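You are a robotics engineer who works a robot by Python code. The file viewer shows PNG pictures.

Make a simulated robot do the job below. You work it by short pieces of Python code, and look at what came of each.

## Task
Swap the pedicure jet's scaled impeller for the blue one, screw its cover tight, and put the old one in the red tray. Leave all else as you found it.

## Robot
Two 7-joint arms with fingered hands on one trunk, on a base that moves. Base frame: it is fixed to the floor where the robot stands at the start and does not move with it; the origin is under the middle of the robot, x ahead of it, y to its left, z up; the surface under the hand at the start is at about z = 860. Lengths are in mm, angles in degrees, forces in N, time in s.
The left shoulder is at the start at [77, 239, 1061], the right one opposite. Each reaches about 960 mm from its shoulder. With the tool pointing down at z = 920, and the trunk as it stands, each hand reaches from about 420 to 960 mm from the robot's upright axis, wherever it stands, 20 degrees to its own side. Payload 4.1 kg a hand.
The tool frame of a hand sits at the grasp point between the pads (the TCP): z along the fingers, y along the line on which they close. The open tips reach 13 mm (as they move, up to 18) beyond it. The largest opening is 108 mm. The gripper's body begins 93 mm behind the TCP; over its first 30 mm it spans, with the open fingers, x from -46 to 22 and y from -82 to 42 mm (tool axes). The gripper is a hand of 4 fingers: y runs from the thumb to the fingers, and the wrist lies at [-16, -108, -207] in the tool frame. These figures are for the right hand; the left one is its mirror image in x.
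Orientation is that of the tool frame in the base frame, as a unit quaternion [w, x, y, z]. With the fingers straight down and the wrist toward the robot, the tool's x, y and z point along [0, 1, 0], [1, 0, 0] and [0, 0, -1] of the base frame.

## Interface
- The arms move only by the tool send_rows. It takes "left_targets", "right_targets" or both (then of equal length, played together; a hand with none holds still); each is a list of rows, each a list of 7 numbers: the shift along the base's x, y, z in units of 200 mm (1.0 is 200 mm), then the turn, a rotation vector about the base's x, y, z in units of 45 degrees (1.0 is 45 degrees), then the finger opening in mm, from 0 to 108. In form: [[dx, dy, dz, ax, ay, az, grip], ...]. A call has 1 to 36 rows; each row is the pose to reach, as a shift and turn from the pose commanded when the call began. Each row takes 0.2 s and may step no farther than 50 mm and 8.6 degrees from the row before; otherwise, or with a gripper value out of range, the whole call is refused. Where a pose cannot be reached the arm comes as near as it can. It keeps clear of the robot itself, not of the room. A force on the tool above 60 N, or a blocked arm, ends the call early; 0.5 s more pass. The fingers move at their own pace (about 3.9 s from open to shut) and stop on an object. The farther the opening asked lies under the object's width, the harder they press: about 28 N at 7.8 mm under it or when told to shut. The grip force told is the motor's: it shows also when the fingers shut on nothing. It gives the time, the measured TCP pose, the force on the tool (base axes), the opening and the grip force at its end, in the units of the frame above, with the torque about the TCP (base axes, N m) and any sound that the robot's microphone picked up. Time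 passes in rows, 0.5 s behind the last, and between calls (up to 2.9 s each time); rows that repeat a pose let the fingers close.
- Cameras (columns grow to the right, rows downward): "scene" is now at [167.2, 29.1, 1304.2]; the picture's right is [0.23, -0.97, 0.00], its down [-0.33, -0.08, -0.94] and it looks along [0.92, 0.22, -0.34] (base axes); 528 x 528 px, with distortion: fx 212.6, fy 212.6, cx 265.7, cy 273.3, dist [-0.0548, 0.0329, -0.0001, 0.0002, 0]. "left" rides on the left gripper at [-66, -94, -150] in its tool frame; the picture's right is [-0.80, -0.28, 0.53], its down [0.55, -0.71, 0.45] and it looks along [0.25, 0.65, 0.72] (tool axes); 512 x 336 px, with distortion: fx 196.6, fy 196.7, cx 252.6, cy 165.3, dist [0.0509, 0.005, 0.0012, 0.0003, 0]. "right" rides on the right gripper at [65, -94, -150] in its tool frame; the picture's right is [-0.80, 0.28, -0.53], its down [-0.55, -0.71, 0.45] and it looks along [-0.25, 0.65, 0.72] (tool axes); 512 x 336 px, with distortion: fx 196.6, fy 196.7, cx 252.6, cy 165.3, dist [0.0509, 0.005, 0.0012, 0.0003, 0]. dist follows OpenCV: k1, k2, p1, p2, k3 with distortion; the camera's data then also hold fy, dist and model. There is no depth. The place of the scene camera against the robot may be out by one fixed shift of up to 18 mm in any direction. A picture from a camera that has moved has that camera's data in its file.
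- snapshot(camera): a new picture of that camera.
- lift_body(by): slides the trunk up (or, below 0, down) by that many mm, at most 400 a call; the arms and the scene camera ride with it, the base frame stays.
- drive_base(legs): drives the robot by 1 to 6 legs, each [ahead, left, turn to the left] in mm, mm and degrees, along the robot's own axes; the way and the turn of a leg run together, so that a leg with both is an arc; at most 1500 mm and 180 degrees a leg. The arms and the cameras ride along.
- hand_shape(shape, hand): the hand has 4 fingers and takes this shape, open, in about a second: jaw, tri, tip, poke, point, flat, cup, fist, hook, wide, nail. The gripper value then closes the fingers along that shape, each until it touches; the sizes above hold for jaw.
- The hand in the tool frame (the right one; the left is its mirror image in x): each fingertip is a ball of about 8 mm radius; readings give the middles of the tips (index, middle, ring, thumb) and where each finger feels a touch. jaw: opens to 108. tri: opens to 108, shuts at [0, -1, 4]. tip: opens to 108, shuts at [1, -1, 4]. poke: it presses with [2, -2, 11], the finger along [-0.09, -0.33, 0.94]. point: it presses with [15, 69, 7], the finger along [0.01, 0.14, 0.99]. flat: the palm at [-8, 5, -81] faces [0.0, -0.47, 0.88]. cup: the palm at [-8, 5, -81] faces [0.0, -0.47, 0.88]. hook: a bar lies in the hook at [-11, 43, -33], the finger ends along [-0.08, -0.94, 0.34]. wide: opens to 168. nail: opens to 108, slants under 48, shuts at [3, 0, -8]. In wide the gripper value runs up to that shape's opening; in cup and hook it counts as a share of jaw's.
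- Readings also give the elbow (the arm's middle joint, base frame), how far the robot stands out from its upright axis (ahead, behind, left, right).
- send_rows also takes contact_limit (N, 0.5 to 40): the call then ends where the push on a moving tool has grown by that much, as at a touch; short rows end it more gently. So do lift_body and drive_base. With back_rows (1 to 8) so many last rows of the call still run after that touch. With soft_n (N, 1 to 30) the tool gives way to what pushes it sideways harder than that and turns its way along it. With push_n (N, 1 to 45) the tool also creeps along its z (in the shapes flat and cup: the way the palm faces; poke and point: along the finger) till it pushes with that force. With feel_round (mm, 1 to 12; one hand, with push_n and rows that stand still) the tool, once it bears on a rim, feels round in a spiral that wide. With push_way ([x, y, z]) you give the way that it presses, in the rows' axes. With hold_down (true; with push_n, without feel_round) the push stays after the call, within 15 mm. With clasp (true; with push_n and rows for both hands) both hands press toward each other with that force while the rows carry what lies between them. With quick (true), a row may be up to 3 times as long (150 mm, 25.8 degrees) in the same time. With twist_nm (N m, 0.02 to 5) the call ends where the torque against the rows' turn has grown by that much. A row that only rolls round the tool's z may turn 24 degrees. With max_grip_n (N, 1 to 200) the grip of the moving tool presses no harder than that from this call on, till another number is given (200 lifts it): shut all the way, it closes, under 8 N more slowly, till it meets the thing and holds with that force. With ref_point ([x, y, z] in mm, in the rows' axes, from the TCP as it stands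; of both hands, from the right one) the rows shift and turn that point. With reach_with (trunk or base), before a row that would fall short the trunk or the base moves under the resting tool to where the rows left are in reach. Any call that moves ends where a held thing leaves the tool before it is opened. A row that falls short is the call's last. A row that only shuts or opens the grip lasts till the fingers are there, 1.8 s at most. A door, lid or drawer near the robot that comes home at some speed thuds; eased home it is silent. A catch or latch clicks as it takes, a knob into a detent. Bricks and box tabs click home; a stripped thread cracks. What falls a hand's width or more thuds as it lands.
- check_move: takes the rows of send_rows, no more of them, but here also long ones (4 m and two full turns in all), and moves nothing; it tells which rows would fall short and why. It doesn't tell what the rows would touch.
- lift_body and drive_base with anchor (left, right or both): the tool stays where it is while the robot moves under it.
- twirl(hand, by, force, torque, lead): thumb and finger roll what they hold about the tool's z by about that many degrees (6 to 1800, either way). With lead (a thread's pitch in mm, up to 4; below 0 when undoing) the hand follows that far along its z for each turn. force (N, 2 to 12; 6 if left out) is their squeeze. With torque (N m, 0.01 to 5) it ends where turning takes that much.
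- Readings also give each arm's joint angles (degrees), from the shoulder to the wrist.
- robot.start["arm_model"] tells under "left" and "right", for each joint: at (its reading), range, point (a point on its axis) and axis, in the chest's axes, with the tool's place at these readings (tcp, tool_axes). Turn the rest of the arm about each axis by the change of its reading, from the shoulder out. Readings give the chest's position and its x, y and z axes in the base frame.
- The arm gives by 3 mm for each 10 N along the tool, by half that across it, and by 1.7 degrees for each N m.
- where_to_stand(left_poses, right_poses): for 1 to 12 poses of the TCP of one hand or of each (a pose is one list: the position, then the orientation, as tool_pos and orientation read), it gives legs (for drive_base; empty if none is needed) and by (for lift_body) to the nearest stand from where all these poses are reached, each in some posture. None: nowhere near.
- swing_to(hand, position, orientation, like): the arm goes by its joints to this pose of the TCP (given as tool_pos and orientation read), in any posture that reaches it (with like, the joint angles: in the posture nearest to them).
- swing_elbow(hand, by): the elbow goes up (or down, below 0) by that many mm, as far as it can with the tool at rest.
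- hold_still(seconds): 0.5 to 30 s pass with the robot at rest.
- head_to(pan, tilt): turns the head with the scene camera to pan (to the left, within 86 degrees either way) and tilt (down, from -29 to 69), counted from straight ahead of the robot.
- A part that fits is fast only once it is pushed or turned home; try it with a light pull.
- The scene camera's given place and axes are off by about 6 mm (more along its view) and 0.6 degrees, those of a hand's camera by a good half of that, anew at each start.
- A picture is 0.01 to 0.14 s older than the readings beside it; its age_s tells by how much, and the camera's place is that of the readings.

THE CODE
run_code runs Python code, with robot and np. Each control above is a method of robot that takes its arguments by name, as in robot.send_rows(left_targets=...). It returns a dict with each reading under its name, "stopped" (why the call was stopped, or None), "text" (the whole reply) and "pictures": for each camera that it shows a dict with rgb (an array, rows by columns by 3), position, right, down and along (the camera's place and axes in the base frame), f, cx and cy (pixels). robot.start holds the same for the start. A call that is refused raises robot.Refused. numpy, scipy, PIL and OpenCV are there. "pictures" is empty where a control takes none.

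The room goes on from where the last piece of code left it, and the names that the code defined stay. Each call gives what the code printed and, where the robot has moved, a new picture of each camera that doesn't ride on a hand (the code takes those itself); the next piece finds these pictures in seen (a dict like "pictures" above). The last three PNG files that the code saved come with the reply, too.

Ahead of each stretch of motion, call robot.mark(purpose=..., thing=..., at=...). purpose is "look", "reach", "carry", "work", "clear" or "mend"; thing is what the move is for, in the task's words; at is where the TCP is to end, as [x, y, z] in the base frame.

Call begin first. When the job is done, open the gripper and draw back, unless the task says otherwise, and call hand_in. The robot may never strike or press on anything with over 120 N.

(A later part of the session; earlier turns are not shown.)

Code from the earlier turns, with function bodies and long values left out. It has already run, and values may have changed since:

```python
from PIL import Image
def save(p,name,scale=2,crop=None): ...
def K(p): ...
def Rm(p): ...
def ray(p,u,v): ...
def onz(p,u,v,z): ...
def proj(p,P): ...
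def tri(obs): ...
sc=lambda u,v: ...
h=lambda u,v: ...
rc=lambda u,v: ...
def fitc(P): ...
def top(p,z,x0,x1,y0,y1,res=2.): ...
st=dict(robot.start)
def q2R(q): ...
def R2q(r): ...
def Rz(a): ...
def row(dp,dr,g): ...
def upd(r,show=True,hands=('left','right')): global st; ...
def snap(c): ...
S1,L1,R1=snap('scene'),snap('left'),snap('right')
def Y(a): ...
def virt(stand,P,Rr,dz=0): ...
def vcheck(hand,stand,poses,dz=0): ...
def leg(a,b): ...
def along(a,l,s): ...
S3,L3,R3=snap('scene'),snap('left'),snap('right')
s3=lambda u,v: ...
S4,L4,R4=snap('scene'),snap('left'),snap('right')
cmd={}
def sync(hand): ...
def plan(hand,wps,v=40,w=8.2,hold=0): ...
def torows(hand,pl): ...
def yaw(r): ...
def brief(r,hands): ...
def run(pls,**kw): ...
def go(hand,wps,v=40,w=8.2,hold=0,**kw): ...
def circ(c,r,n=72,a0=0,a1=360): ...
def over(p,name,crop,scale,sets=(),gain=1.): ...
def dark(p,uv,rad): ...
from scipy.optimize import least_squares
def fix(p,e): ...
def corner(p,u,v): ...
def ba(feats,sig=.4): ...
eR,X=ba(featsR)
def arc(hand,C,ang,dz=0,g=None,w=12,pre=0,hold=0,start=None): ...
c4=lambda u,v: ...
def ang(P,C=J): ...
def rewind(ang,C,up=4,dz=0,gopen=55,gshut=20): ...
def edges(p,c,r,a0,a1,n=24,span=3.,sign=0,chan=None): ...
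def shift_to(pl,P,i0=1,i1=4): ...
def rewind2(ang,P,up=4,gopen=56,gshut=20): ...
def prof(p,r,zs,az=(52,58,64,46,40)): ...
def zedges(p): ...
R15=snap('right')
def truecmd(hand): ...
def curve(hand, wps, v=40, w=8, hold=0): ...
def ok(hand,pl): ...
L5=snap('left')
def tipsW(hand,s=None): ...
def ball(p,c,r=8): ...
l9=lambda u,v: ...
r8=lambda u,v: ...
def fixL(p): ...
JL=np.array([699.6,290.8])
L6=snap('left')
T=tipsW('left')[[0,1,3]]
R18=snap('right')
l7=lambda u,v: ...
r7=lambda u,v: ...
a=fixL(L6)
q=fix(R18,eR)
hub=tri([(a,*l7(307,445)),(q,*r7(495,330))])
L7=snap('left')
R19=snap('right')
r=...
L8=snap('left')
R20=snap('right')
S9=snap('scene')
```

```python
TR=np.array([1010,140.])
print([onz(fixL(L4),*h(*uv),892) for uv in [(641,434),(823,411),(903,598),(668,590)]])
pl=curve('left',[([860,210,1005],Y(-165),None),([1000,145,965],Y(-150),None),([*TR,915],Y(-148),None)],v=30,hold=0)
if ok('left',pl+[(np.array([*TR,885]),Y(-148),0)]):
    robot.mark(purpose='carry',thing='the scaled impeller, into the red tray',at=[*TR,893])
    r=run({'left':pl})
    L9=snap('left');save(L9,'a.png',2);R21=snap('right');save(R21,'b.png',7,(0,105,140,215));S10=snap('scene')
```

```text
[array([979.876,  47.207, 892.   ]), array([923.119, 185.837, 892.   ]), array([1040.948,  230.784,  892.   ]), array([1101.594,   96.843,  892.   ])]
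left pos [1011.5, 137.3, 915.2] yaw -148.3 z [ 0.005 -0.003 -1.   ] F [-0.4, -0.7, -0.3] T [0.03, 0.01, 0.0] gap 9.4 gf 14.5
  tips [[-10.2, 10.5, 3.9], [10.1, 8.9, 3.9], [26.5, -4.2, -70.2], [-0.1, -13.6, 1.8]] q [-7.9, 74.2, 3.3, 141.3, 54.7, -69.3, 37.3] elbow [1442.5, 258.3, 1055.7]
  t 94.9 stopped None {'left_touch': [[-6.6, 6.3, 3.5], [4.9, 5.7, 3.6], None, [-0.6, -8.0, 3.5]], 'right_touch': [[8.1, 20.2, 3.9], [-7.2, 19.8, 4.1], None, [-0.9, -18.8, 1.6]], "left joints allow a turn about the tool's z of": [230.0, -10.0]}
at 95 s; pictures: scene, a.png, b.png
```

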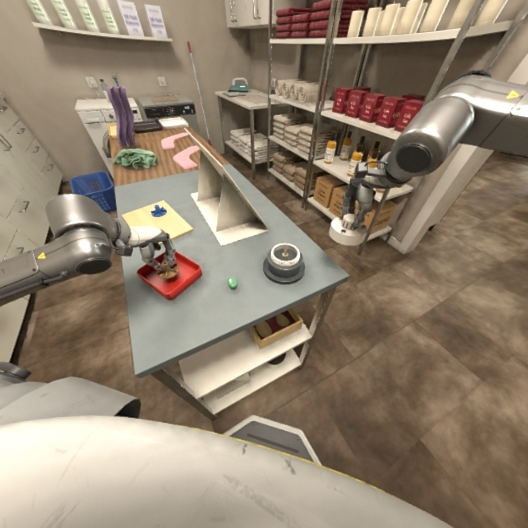

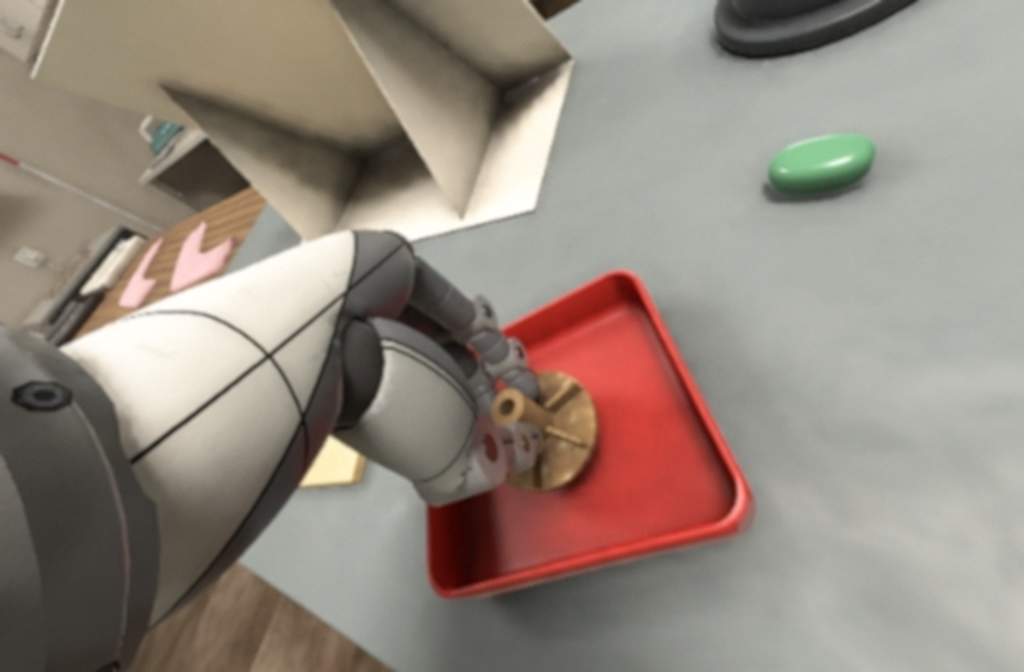

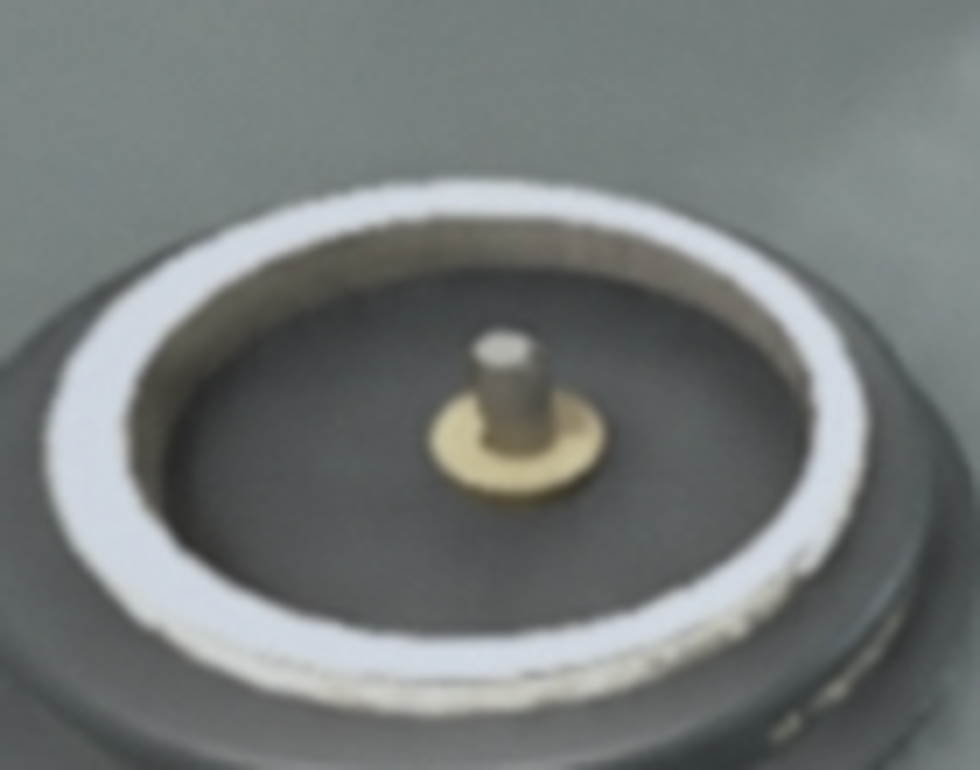

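```python
r=go('left',[([*TR,880],None,None)],v=3,contact_limit=3)
L10=snap('left');save(L10,'a.png',4,(180,120,400,320))
print(tri([(fix(R15,eR),*h(444,48)),(fix(R1,eR),*h(558,266)),(fixL(L4),*h(468,378))]))
save(L4,'b.png',14,(215,165,265,215));save(R15,'c.png',14,(200,0,250,50))
```

```text
left pos [1010.5, 138.4, 889.6] yaw -148.3 z [ 0.004 -0.005 -1.   ] F [0.1, 0.2, 0.9] T [-0.01, 0.05, 0.02] gap 9.4 gf 13.3
  tips [[-10.2, 10.5, 3.9], [10.1, 8.9, 3.9], [26.5, -4.2, -70.2], [-0.1, -13.6, 1.8]] q [-8.3, 71.9, -0.2, 140.3, 50.4, -67.9, 36.7] elbow [1438.0, 266.6, 1039.5]
  t 97.6 stopped stopped in row 11 (left hand): the force on the tool changed by as much as was asked; the commanded pose now lies on the row's line, as far along as the tool got {'left_touch': [[-6.0, 7.2, 4.0], [5.5, 5.7, 4.8], None, [-1.5, -7.8, 3.0]], 'right_touch': [[7.0, 20.2, 4.4], [-7.4, 20.1, 3.7], None, [-0.9, -18.8, 1.9]], "left joints allow a turn about the tool's z of": [230.0, -110.0], 'stopped in row 11 (left hand)': "the force on the tool changed by as much as was asked; the commanded pose now lies on the row's line, as far along as the tool got"}
(array([ 959.4, -222.4,  879.6]), [2.6, 3.6, 2.3])
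at 98 s; pictures: scene, a.png, b.png, c.png
```

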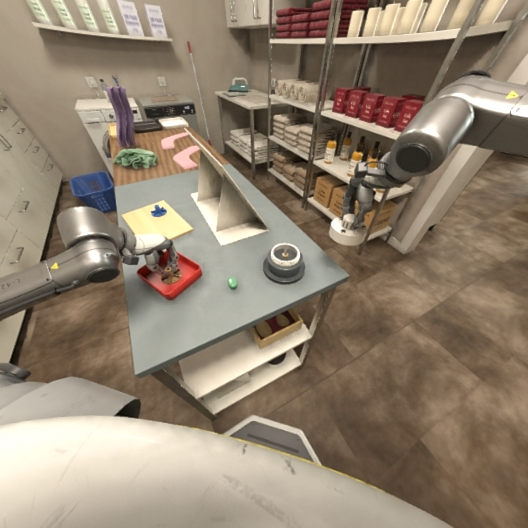

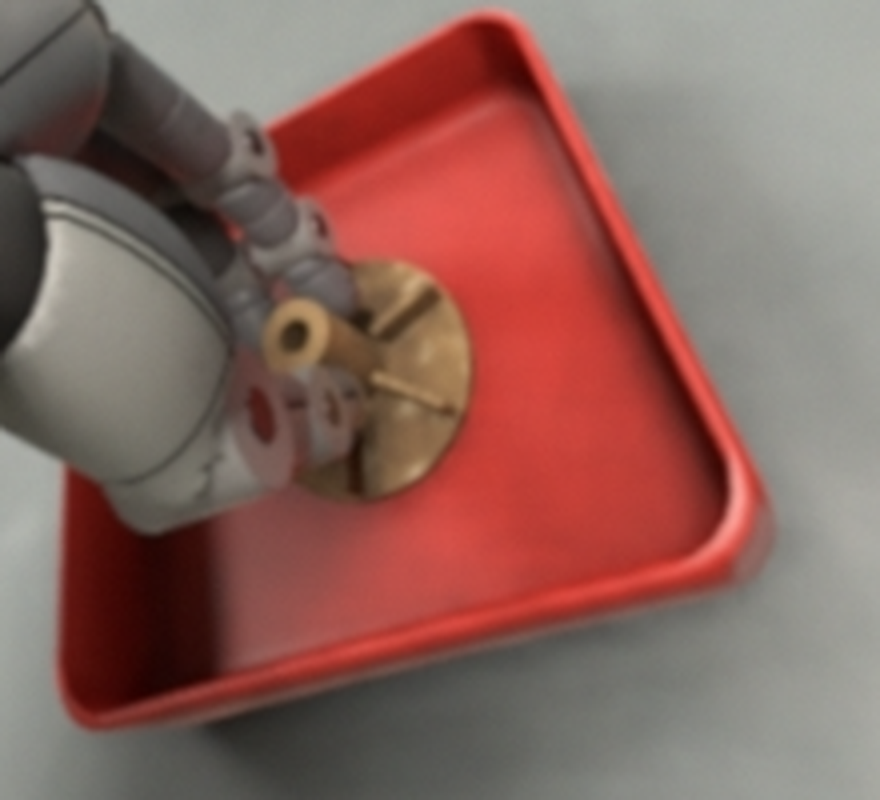

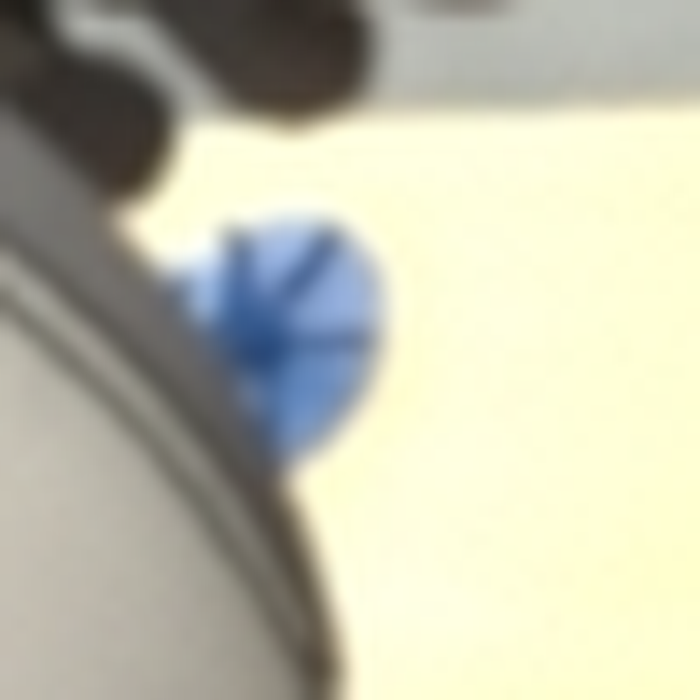

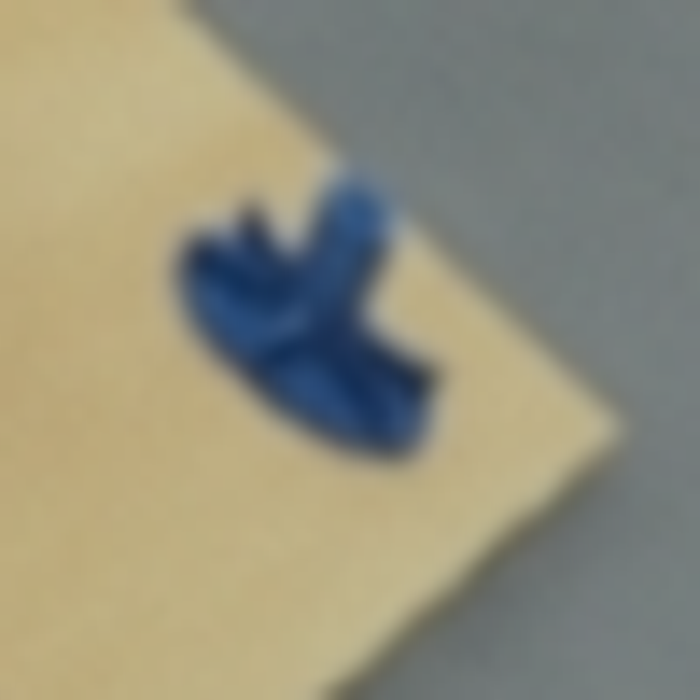

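```python
B=np.array([960,-226.]);p=cmd['left'][0]
robot.mark(purpose='clear',thing='the scaled impeller in the red tray',at=list(p+[0,0,40]))
r=go('left',[(None,None,36),(p+[0,0,12],None,36),(p+[0,0,40],None,38)],v=30)
pl=curve('left',[([1000,50,965],Y(-140),40),([968,-170,965],Y(-122),40),([*B,940],Y(-118),40)],v=35,hold=1)
if ok('left',pl+[(np.array([*B,890]),Y(-118),0)]):
    robot.mark(purpose='reach',thing='the blue impeller',at=[*B,895])
    r=run({'left':pl})
    L11=snap('left');st11=dict(st);over(fixL(L11),'a.png',(210,140,350,280),7,[circ([*B,900],9,24),circ([*B,870],30)])
```

```text
left pos [1011.0, 138.5, 929.6] yaw -148.3 z [ 0.005 -0.003 -1.   ] F [-0.3, 0.5, -0.4] T [0.03, -0.03, 0.01] gap 39.9 gf 0.1
  tips [[-9.1, 27.0, 4.4], [9.9, 27.5, 4.5], [26.8, -8.0, -59.2], [2.4, -26.7, 2.7]] q [-7.3, 75.8, 4.9, 142.0, 56.9, -70.0, 38.3] elbow [1440.5, 253.9, 1065.0]
  t 99.7 stopped None {'right_touch': [[7.9, 20.0, 4.1], [-6.8, 20.6, 4.7], None, [-1.7, -19.5, 1.7]], "left joints allow a turn about the tool's z of": [230.0, -10.0]}
left pos [961.5, -224.7, 938.4] yaw -118.0 z [-0.005  0.005 -1.   ] F [0.7, -0.9, 0.1] T [0.01, -0.02, -0.01] gap 41.3 gf 0.0
  tips [[-9.5, 28.9, 3.9], [10.4, 28.2, 3.8], [26.8, -8.0, -59.2], [2.0, -28.6, 2.9]] q [46.4, 61.8, -24.6, 65.7, 53.3, -67.4, 23.1] elbow [1216.7, 147.9, 1079.0]
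  t 102.6 stopped None {'right_touch': [[8.8, 20.6, 3.6], [-6.7, 19.6, 4.1], None, [-0.7, -18.9, 2.0]], "left joints allow a turn about the tool's z of": [40.0, -80.0]}
at 103 s; pictures: scene, a.png
```

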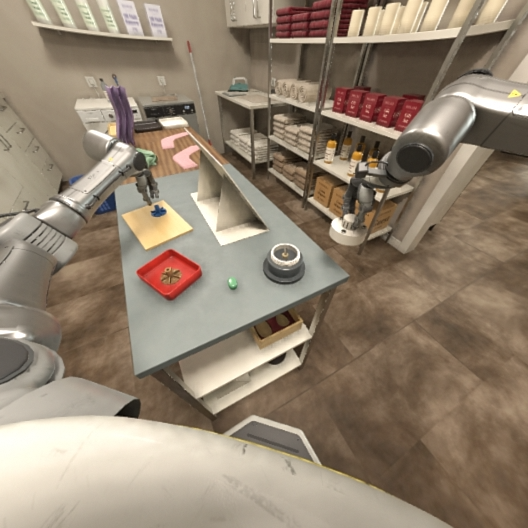

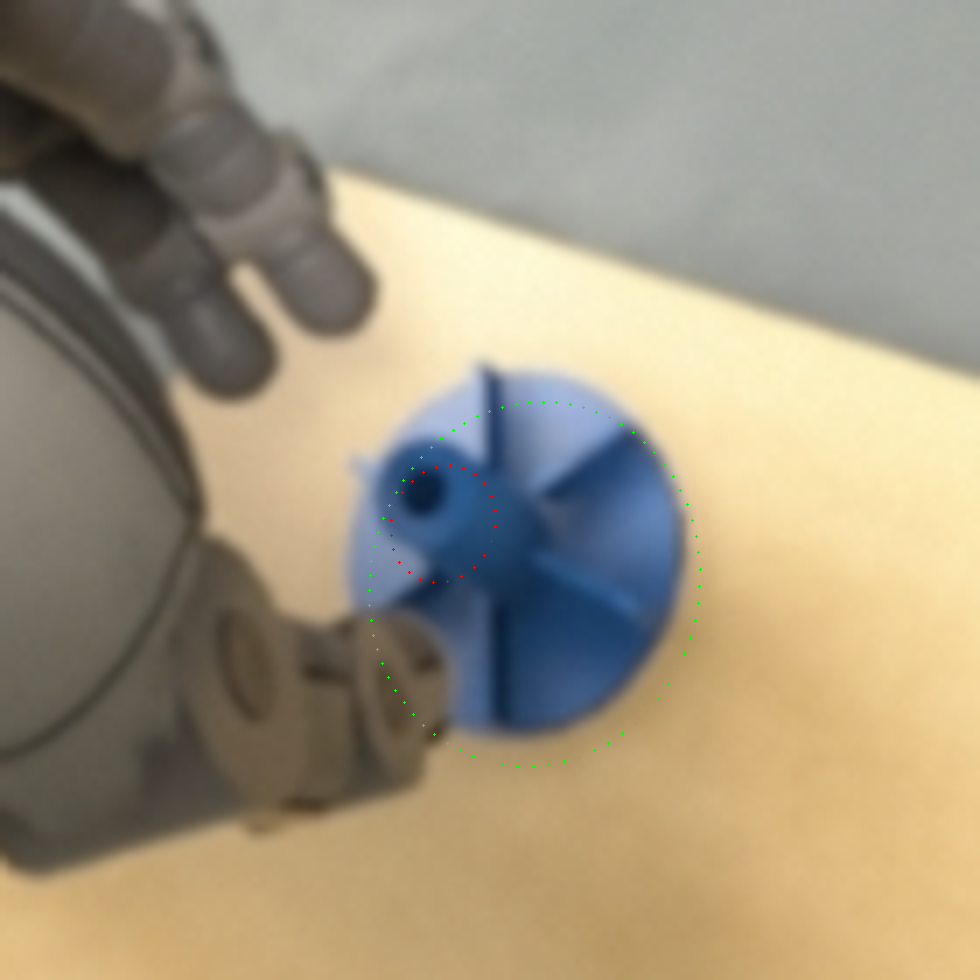

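```python
def chanBR(p): x=p['rgb'].astype(float);return x[...,0]-x[...,2]
a=fixL(L11)
for z in (897,900,903,906): print(z,onz(a,*l7(424,491),z))
print('hub top tri',tri([(a,*l7(424,491)),(fix(R15,eR),200+360/14-.5,203/14-.5)]))
E=edges(a,[960,-232,870],30,0,360,n=36,span=4,sign=1)
Eb=E[[i for i in range(36) if not(30<=i*10<=80)]]
im=a['rgb'];over(a,'a.png',(240,170,330,260),10,[np.array([onz(a,*e,870) for e in E])])
Eb=[e for e in E if e[0]>275]
for z in (865,870,875): print('blue',z,fitc([onz(a,*e,z) for e in Eb]))
b=fixL(L6);E=edges(b,[700,288,922],30,0,360,n=36,span=4,sign=-1);Eo=[e for e in E if e[0]>272]
over(b,'b.png',(230,165,320,255),10,[np.array([onz(b,*e,922) for e in Eo])])
for z in (918,922,926): print('old',z,fitc([onz(b,*e,z) for e in Eo]))
print('board corner',tri([(fixL(L4),*h(591,344)),(fix(R15,eR),*h(421,119)),(fix(R3,eR),*h(63,212))]),tri([(fixL(L4),*h(573,485)),(fixL(L3),*h(567,431)),(fix(R15,eR),*h(292,10)),(fixL(L9),*h(360,479))]))
```

```text
897 [ 957.936 -233.681  897.   ]
900 [ 957.782 -231.761  900.   ]
903 [ 957.629 -229.84   903.   ]
906 [ 957.475 -227.919  906.   ]
hub top tri (array([ 958.6, -228. ,  904.6]), [1.2, 1.2])
blue 865 (array([ 958.3, -234.6]), np.float64(32.0), 0.5)
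blue 870 (array([ 958.1, -231.8]), np.float64(31.3), 0.49)
blue 875 (array([ 957.9, -229. ]), np.float64(30.5), 0.48)
old 918 (array([697.6, 285.1]), np.float64(32.1), 0.13)
old 922 (array([699.4, 287. ]), np.float64(31.4), 0.13)
old 926 (array([701.2, 288.9]), np.float64(30.7), 0.13)
board corner (array([877. , -49.9, 873.3]), [2.3, 1.4, 3.6]) (array([1050.5,  -20.8,  869.7]), [0.8, 1.0, 4.1, 4.7])
at 103 s; pictures: a.png, b.png
```

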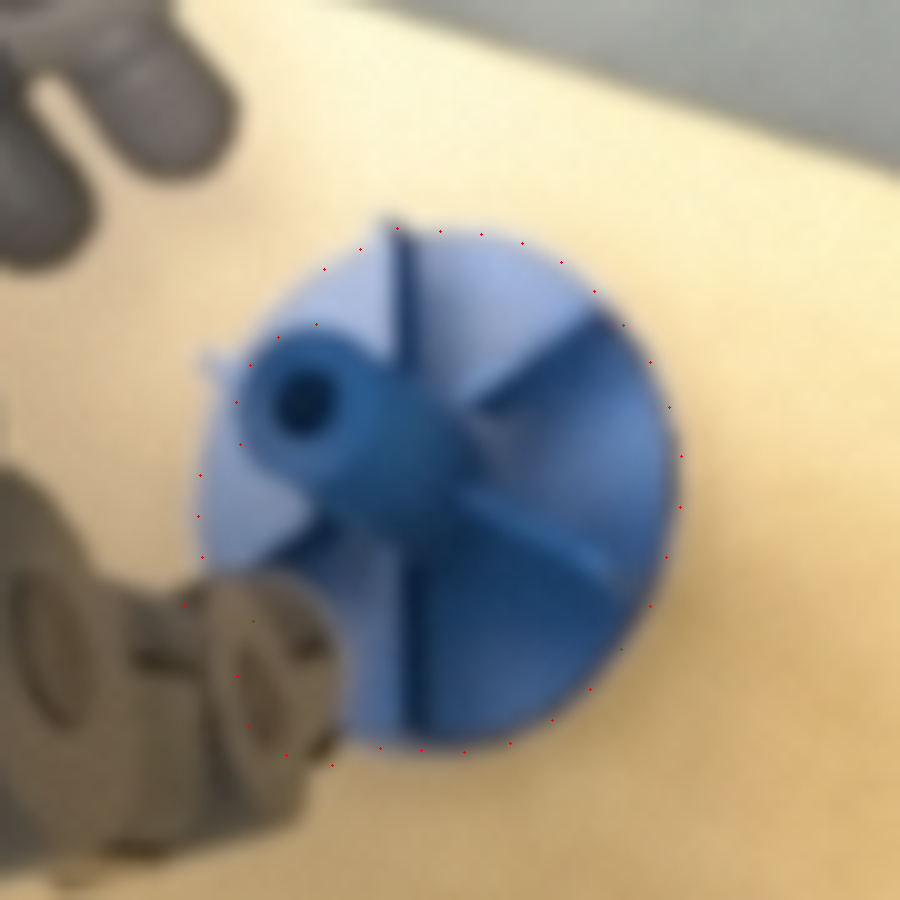

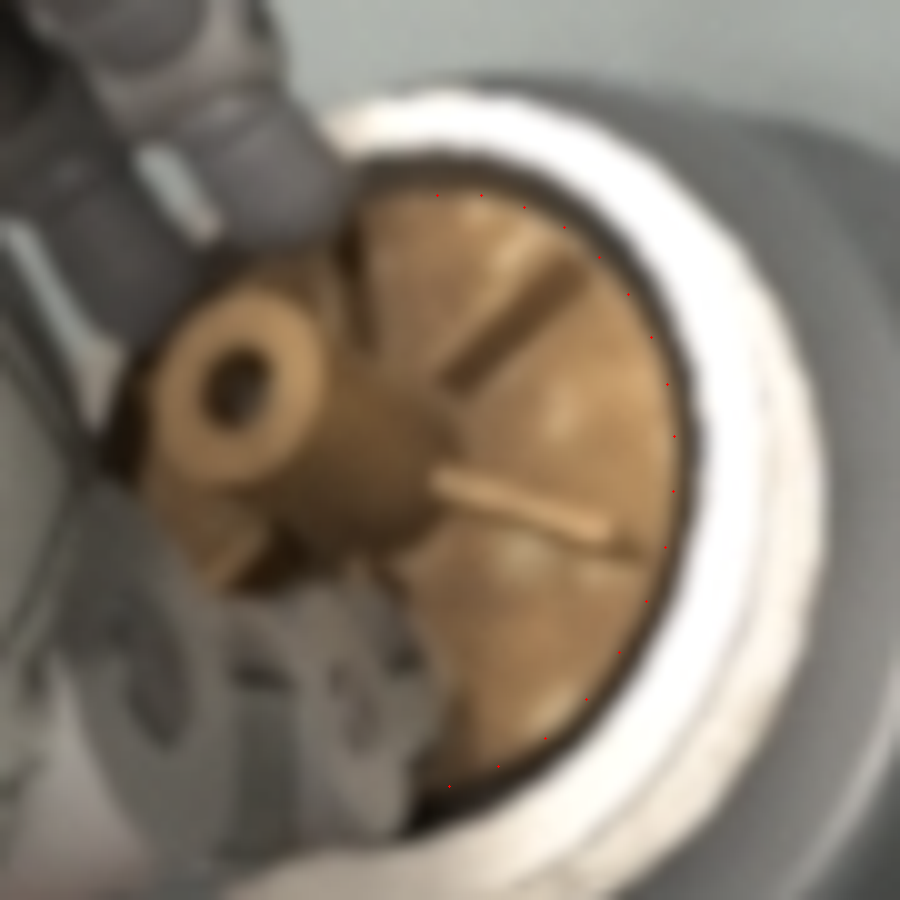

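```python
B=np.array([957.8,-230.6]);sync('left')
r=go('left',[([*B,915],Y(-118),36),([*B,897],Y(-118),34)],v=12,hold=1,contact_limit=4)
L12=snap('left');st12=dict(st)
def two(ps,name,crop,scale):
    Image.fromarray(np.hstack([np.array(Image.fromarray(p['rgb']).crop(crop).resize(((crop[2]-crop[0])*scale,(crop[3]-crop[1])*scale),Image.BICUBIC)) for p in ps])).save(name)
two([L6,L12],'a.png',(230,165,310,255),8)
```

```text
left pos [956.8, -229.7, 898.2] yaw -118.0 z [ 0.002  0.001 -1.   ] F [-0.4, 0.2, 0.3] T [0.0, 0.0, 0.0] gap 31.7 gf 0.0
  tips [[-9.3, 25.0, 5.6], [9.2, 25.4, 4.6], [26.8, -8.0, -59.2], [2.3, -24.9, 2.9]] q [45.9, 58.8, -25.9, 61.3, 51.7, -63.4, 21.7] elbow [1204.0, 148.5, 1060.6]
  t 105.0 stopped None {'right_touch': [[8.0, 19.5, 4.0], [-6.8, 20.3, 4.3], None, [-1.6, -18.7, 1.7]], "left joints allow a turn about the tool's z of": [30.0, -70.0]}
at 105 s; pictures: scene, a.png
```

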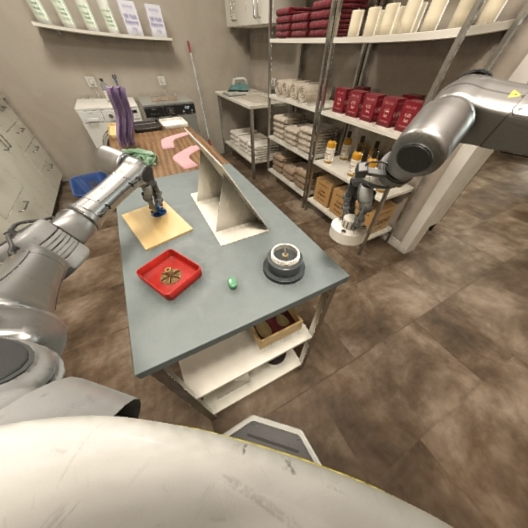

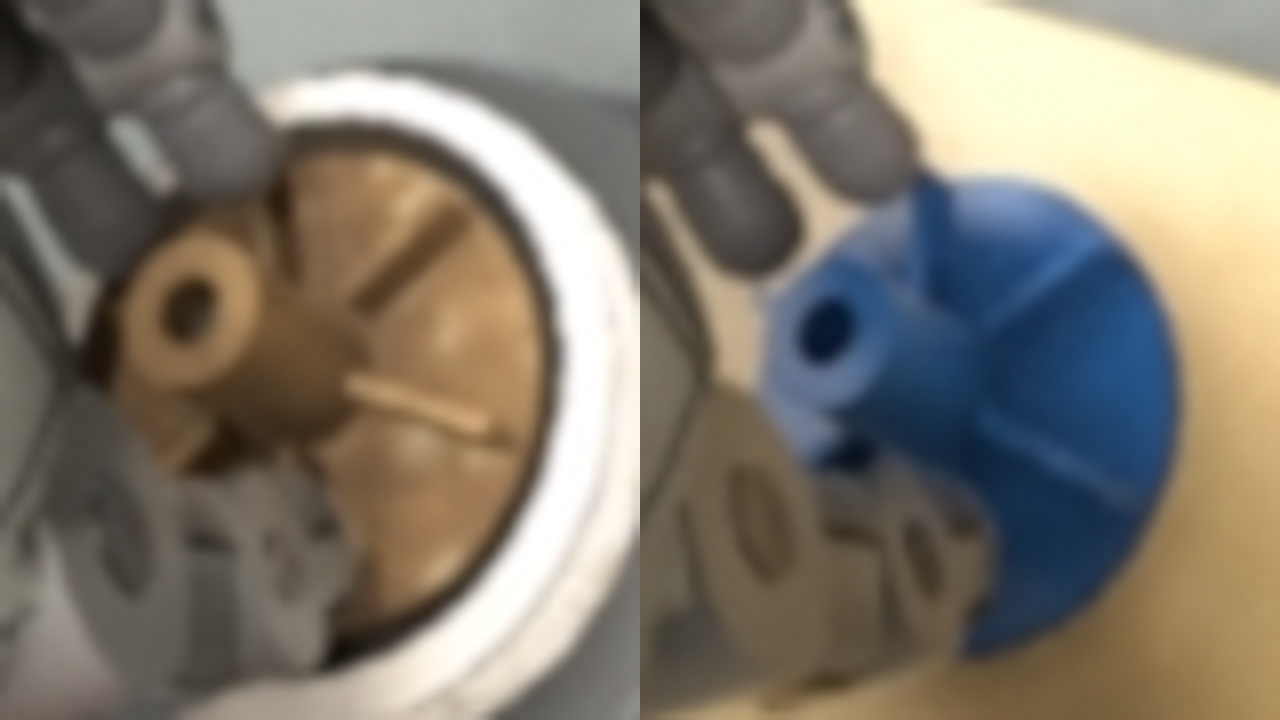

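```python
l8=lambda u,v:(230+u/8-.5,165+v/8-.5)
a=fixL(L12);d=onz(a,*l8(185,330),903)-onz(a,*l8(190,310),903);print(d)
p=cmd['left'][0]+d*0.8
r=go('left',[(p,None,30),(p,None,0)],hold=3,max_grip_n=14)
L13=snap('left')
robot.mark(purpose='carry',thing='the blue impeller, onto the shaft',at=[700.3,288.6,948])
r=go('left',[(p+[0,0,40],None,None)],v=14)
L14=snap('left');two([L8,L14],'a.png',(230,165,310,255),8)
```

```text
[2.125 1.027 0.   ]
left pos [959.4, -230.0, 898.3] yaw -118.0 z [ 0.002  0.001 -1.   ] F [0.2, -0.3, 0.9] T [-0.03, 0.0, -0.01] gap 8.1 gf 12.4
  tips [[-9.9, 10.8, 4.6], [9.7, 8.5, 3.3], [27.5, -6.2, -69.2], [0.0, -14.2, 3.5]] q [45.6, 59.0, -25.7, 61.7, 51.7, -63.4, 21.8] elbow [1204.9, 146.9, 1061.6]
  t 107.5 stopped None {'left_mean force': [0.14, 0.15, -0.26], 'left_touch': [[-6.8, 7.6, 5.5], [6.2, 5.9, 3.5], None, [-1.5, -7.7, 2.5]], 'right_mean force': [0.07, 0.11, -0.51], 'right_touch': [[8.3, 20.1, 3.9], [-6.7, 20.0, 3.7], None, [-0.6, -18.7, 2.2]], "left joints allow a turn about the tool's z of": [30.0, -70.0]}
left pos [957.8, -233.4, 937.0] yaw -118.0 z [ 0.002  0.001 -1.   ] F [-0.5, -0.4, -0.2] T [0.01, 0.0, 0.01] gap 8.0 gf 13.7
  tips [[-9.9, 10.8, 4.6], [9.7, 8.5, 3.3], [28.5, -4.0, -70.8], [0.0, -14.2, 3.5]] q [48.5, 60.4, -25.2, 62.2, 52.7, -67.1, 21.3] elbow [1202.1, 144.4, 1078.5]
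  t 108.6 stopped None {'left_touch': [[-7.0, 7.2, 5.0], [5.3, 6.5, 4.2], None, [-0.6, -8.3, 3.3]], 'right_touch': [[8.0, 19.2, 3.7], [-6.5, 20.4, 3.7], None, [-1.6, -19.3, 2.4]], "left joints allow a turn about the tool's z of": [30.0, -70.0]}
at 109 s; pictures: scene, a.png
```

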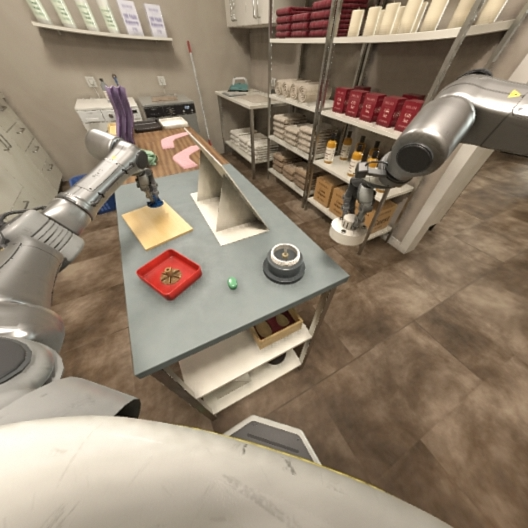

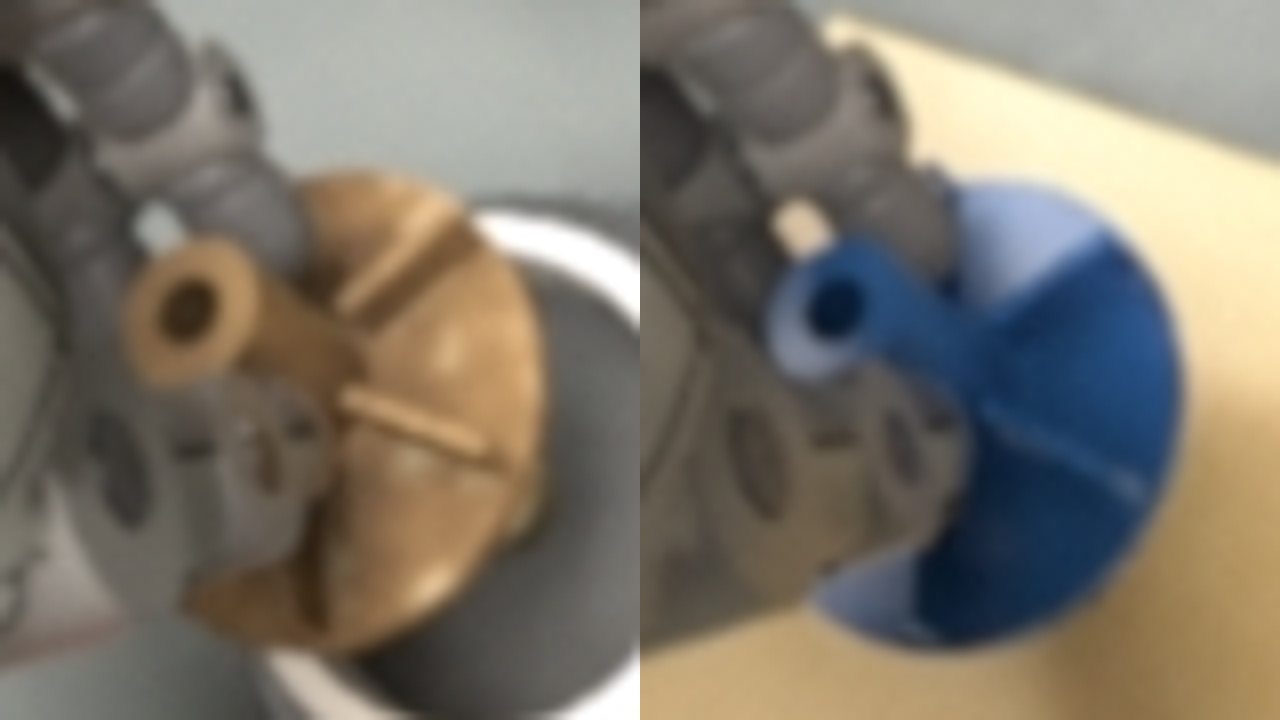

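```python
sync('left')
pl=curve('left',[([965,-120,985],Y(-128),None),([950,80,1000],Y(-152),None),([850,215,1003],Y(-166),None),([700.3,288.6,1000],Y(-168),None)],v=35,hold=1)
if ok('left',pl):
    r=run({'left':pl})
    L15=snap('left');R22=snap('right');S11=snap('scene');st15=dict(st)
    two([L8,L15],'a.png',(230,165,370,300),5);two([R20,R22],'b.png',(0,90,140,225),5);two([S9,S11],'c.png',(260,215,310,285),12)
```

```text
left pos [699.0, 289.3, 1002.2] yaw -167.7 z [-0.004 -0.002 -1.   ] F [-0.1, -0.1, -0.8] T [0.02, 0.01, -0.03] gap 7.1 gf 13.7
  tips [[-9.9, 10.8, 4.6], [8.3, 8.5, 4.0], [28.5, -4.0, -70.8], [0.0, -14.2, 3.5]] q [57.0, 43.9, -42.3, 128.3, 53.2, -90.8, 49.2] elbow [1082.1, 164.3, 1049.7]
  t 113.8 stopped None {'left_touch': [[-6.8, 7.2, 3.8], [4.7, 6.4, 4.5], None, [-0.5, -7.5, 2.9]], 'right_touch': [[8.3, 19.4, 3.9], [-6.9, 20.0, 3.9], None, [-0.1, -19.1, 2.5]], "left joints allow a turn about the tool's z of": [200.0, -70.0]}
at 114 s; pictures: scene, a.png, b.png, c.png
```

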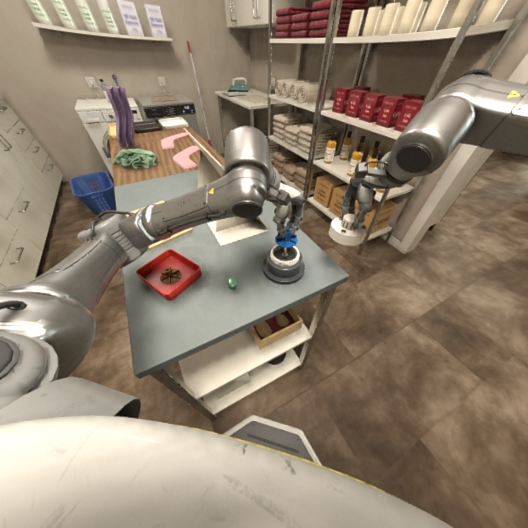

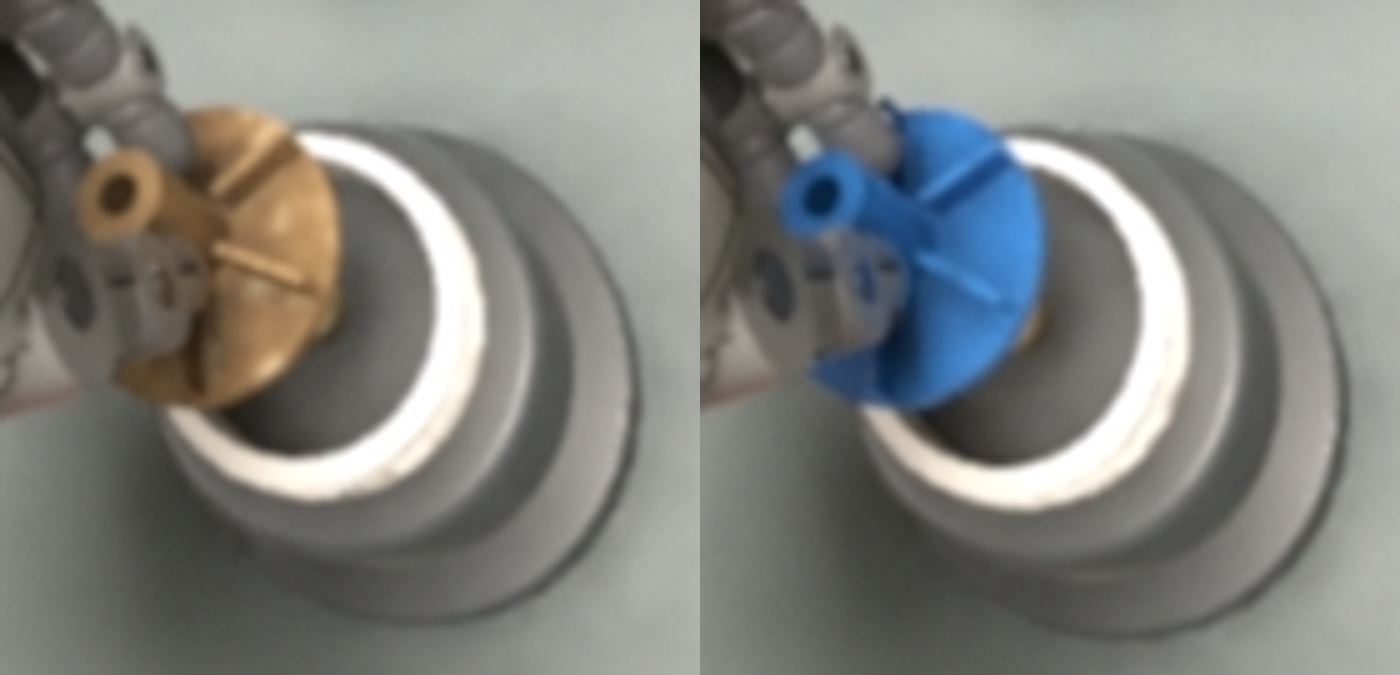

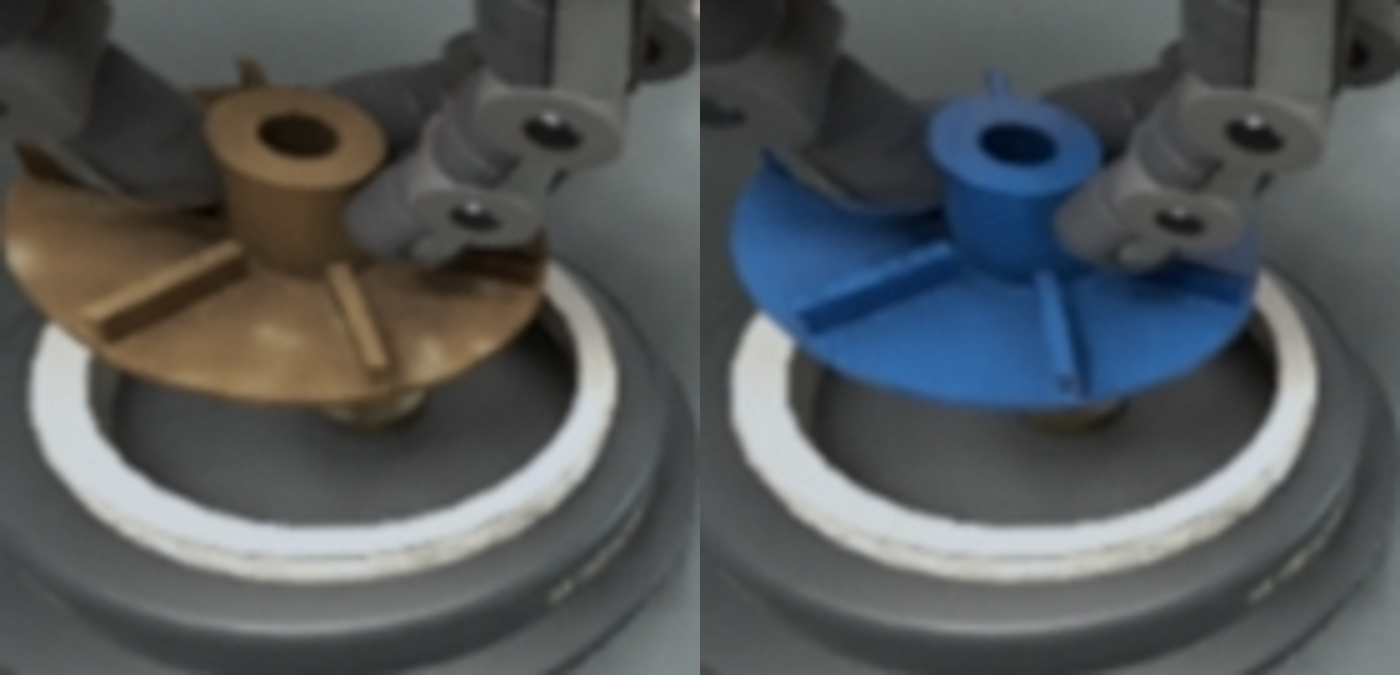

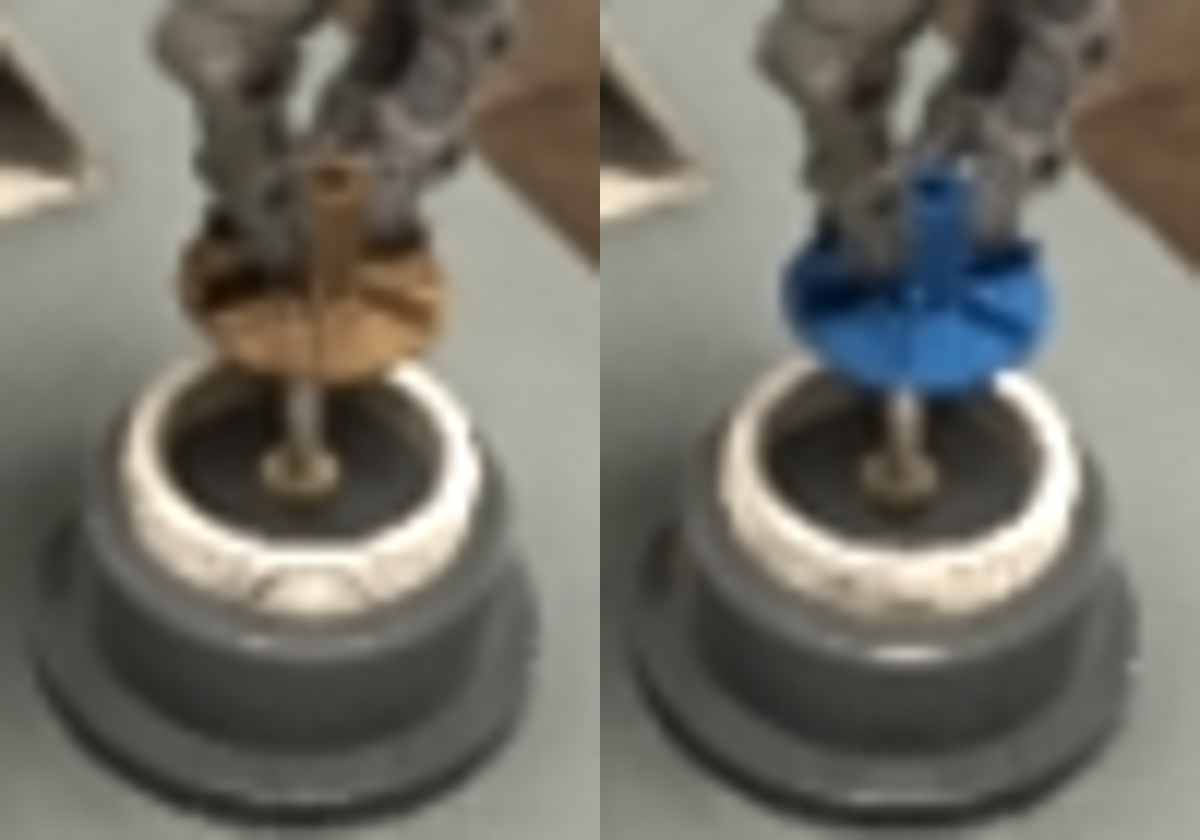

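```python
def fit_fixed(p,E,z,r):
    P=np.array([onz(p,*e,z)[:2] for e in E]);s=least_squares(lambda c:np.linalg.norm(P-c,axis=1)-r,[700,288],loss='soft_l1',f_scale=.3);return s.x,float(np.median(abs(s.fun)))
def offs(Lp,Rp,ztcp,hubL,hubR,blue):
    a=fixL(Lp);q=fix(Rp,eR)
    Ea=edges(a,[700,288.5,930],35,-10,140,span=4,sign=1);Eq=edges(q,[700,286.5,930],35,30,220,span=4,sign=1)
    ca=fit_fixed(a,Ea,930,35);cq=fit_fixed(q,Eq,930,35)
    a2=dict(a);a2['position']=a['position']-[*ca[0],0];q2=dict(q);q2['position']=q['position']-[*cq[0],0]
    hub=tri([(a2,*dark(a,hubL,6)),(q2,*dark(q,hubR,10))])
    z=ztcp-24.5;c0=hub[0][:2]
    ch=lambda p:(-1 if blue else 1)*chanBR(p)
    Da=edges(a,[*(ca[0]+c0),z],31,0,150,span=4,sign=-1,chan=ch(a));Dq=edges(q,[*(cq[0]+c0),z],31,30,200,span=5,sign=-1,chan=ch(q))
    da=fit_fixed(a,Da,z,31.2);dq=fit_fixed(q,Dq,z,31.2)
    print('ring',ca,cq,'\n hub',hub,'\n disc L',da[0]-ca[0],da[1],'R',dq[0]-cq[0],dq[1])
offs(L7,R19,948.1,(253.3,203),r7(495,330),False)
offs(L8,R20,1003.7,(253.3,203),(297/5,90+135/5),False)
offs(L15,R22,1002.2,(253.3,204),(317/5,90+145/5),True)
```

```text
ring (array([701.6  , 288.375]), 0.07224479709182319) (array([699.712, 287.53 ]), 0.2021555390433072) 
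 hub (array([  0.2,   0.7, 956.6]), [0.5, 0.5]) 
 disc L [-0.378 -0.757] 0.09904649046933045 R [ 0.733 -0.731] 0.15080895822833895
ring (array([701.847, 291.016]), 0.08408467583043233) (array([699.704, 287.591]), 0.16177328856464612) 
 hub (array([   0.9,    1.7, 1011.3]), [0.9, 0.9]) 
 disc L [1.65  0.787] 0.261600241742018 R [1.961 0.197] 0.13450822280260333
ring (array([701.463, 289.172]), 0.11174831259038953) (array([699.417, 289.163]), 0.12215062813510613) 
 hub (array([  -0.8,    0.4, 1007.8]), [0.6, 0.6]) 
 disc L [ 0.248 -0.001] 0.3419465052904993 R [-0.006 -0.203] 0.18517867595643978
at 114 s; pictures: none, as the robot has not moved
```

```python
sync('left')
r=go('left',[(cmd['left'][0]+[0.7,0,-19],None,None)],v=7,hold=1,contact_limit=3)
L16=snap('left');R23=snap('right')
z=st['left_tool_pos'][2]
offs(L16,R23,z,(253.3,204),proj(fix(R23,eR),[699.5,288.5,z+6])[0],True)
save(R23,'a.png',6,(0,90,140,225))
```

```text
left pos [700.0, 290.8, 982.6] yaw -167.5 z [-0.004 -0.002 -1.   ] F [-0.3, 0.0, -0.2] T [-0.04, -0.02, 0.02] gap 6.6 gf 14.1
  tips [[-9.9, 10.8, 4.6], [8.3, 8.5, 4.0], [28.5, -4.0, -70.8], [0.0, -14.2, 3.5]] q [55.0, 43.5, -43.7, 128.4, 50.6, -89.6, 49.0] elbow [1086.7, 166.3, 1036.7]
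  t 115.3 stopped None {'left_touch': [[-7.2, 7.5, 4.7], [4.6, 5.3, 3.7], None, [-1.3, -7.9, 2.9]], 'right_touch': [[9.5, 19.4, 3.8], [-7.1, 20.0, 4.4], None, [-1.4, -18.7, 1.5]], "left joints allow a turn about the tool's z of": [200.0, -70.0]}
ring (array([701.201, 289.982]), 0.11873038181811779) (array([699.532, 289.153]), 0.11582266228575833) 
 hub (array([ -0.1,   1.8, 987.6]), [0.8, 0.8]) 
 disc L [0.909 1.592] 0.47583464371597906 R [0.479 1.336] 0.2058243898176304
at 115 s; pictures: scene, a.png
```

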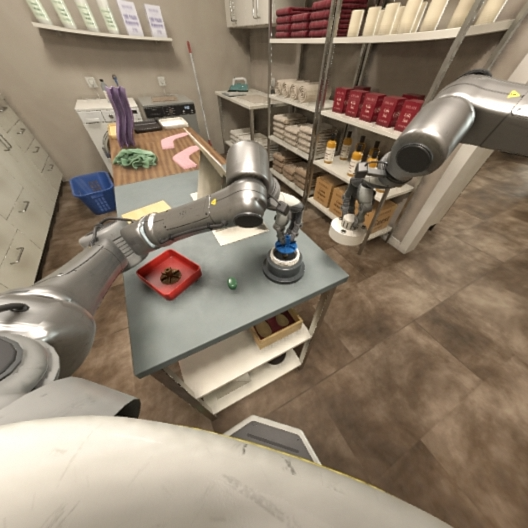

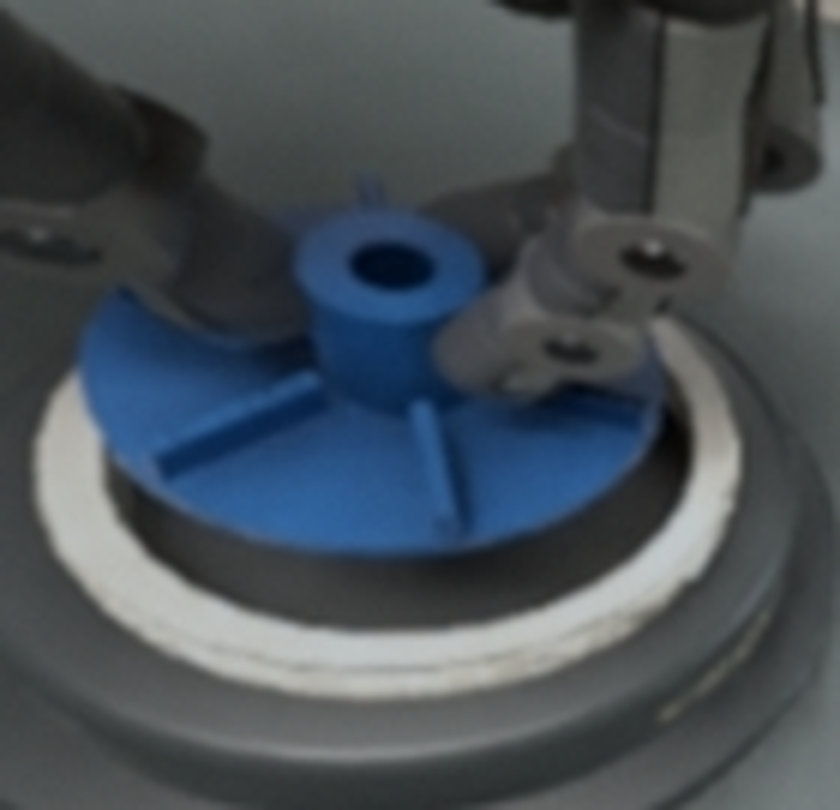

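```python
p=cmd['left'][0]+[-0.2,-1.3,0]
r=go('left',[(p+[0,0,-1],None,None,2),(p+[0,0,-12],None,None,2),([p[0],p[1],944],None,None,3)],contact_limit=4)
L17=snap('left');R24=snap('right');two([R19,R24],'a.png',(0,90,140,225),5);two([L7,L17],'b.png',(230,165,370,300),5)
```

```text
left pos [701.5, 288.1, 975.8] yaw -167.7 z [-0.004 -0.002 -1.   ] F [-0.5, 0.5, 0.9] T [-0.01, -0.02, -0.02] gap 8.6 gf 14.5
  tips [[-9.9, 10.8, 4.6], [8.5, 9.8, 5.0], [28.5, -4.0, -70.8], [0.0, -14.2, 3.5]] q [54.0, 43.7, -44.0, 128.6, 49.8, -89.0, 48.8] elbow [1093.2, 165.1, 1032.4]
  t 117.2 stopped stopped in row 7 (left hand): the force on the tool changed by as much as was asked; the commanded pose now lies on the row's line, as far along as the tool got {'left_touch': [[-7.6, 7.3, 4.6], [5.2, 6.6, 3.9], None, [-0.6, -8.3, 3.0]], 'right_touch': [[8.1, 19.6, 4.2], [-7.2, 20.1, 4.4], None, [-1.0, -18.8, 1.8]], "left joints allow a turn about the tool's z of": [200.0, -70.0], 'stopped in row 7 (left hand)': "the force on the tool changed by as much as was asked; the commanded pose now lies on the row's line, as far along as the tool got"}
at 117 s; pictures: scene, a.png, b.png
```

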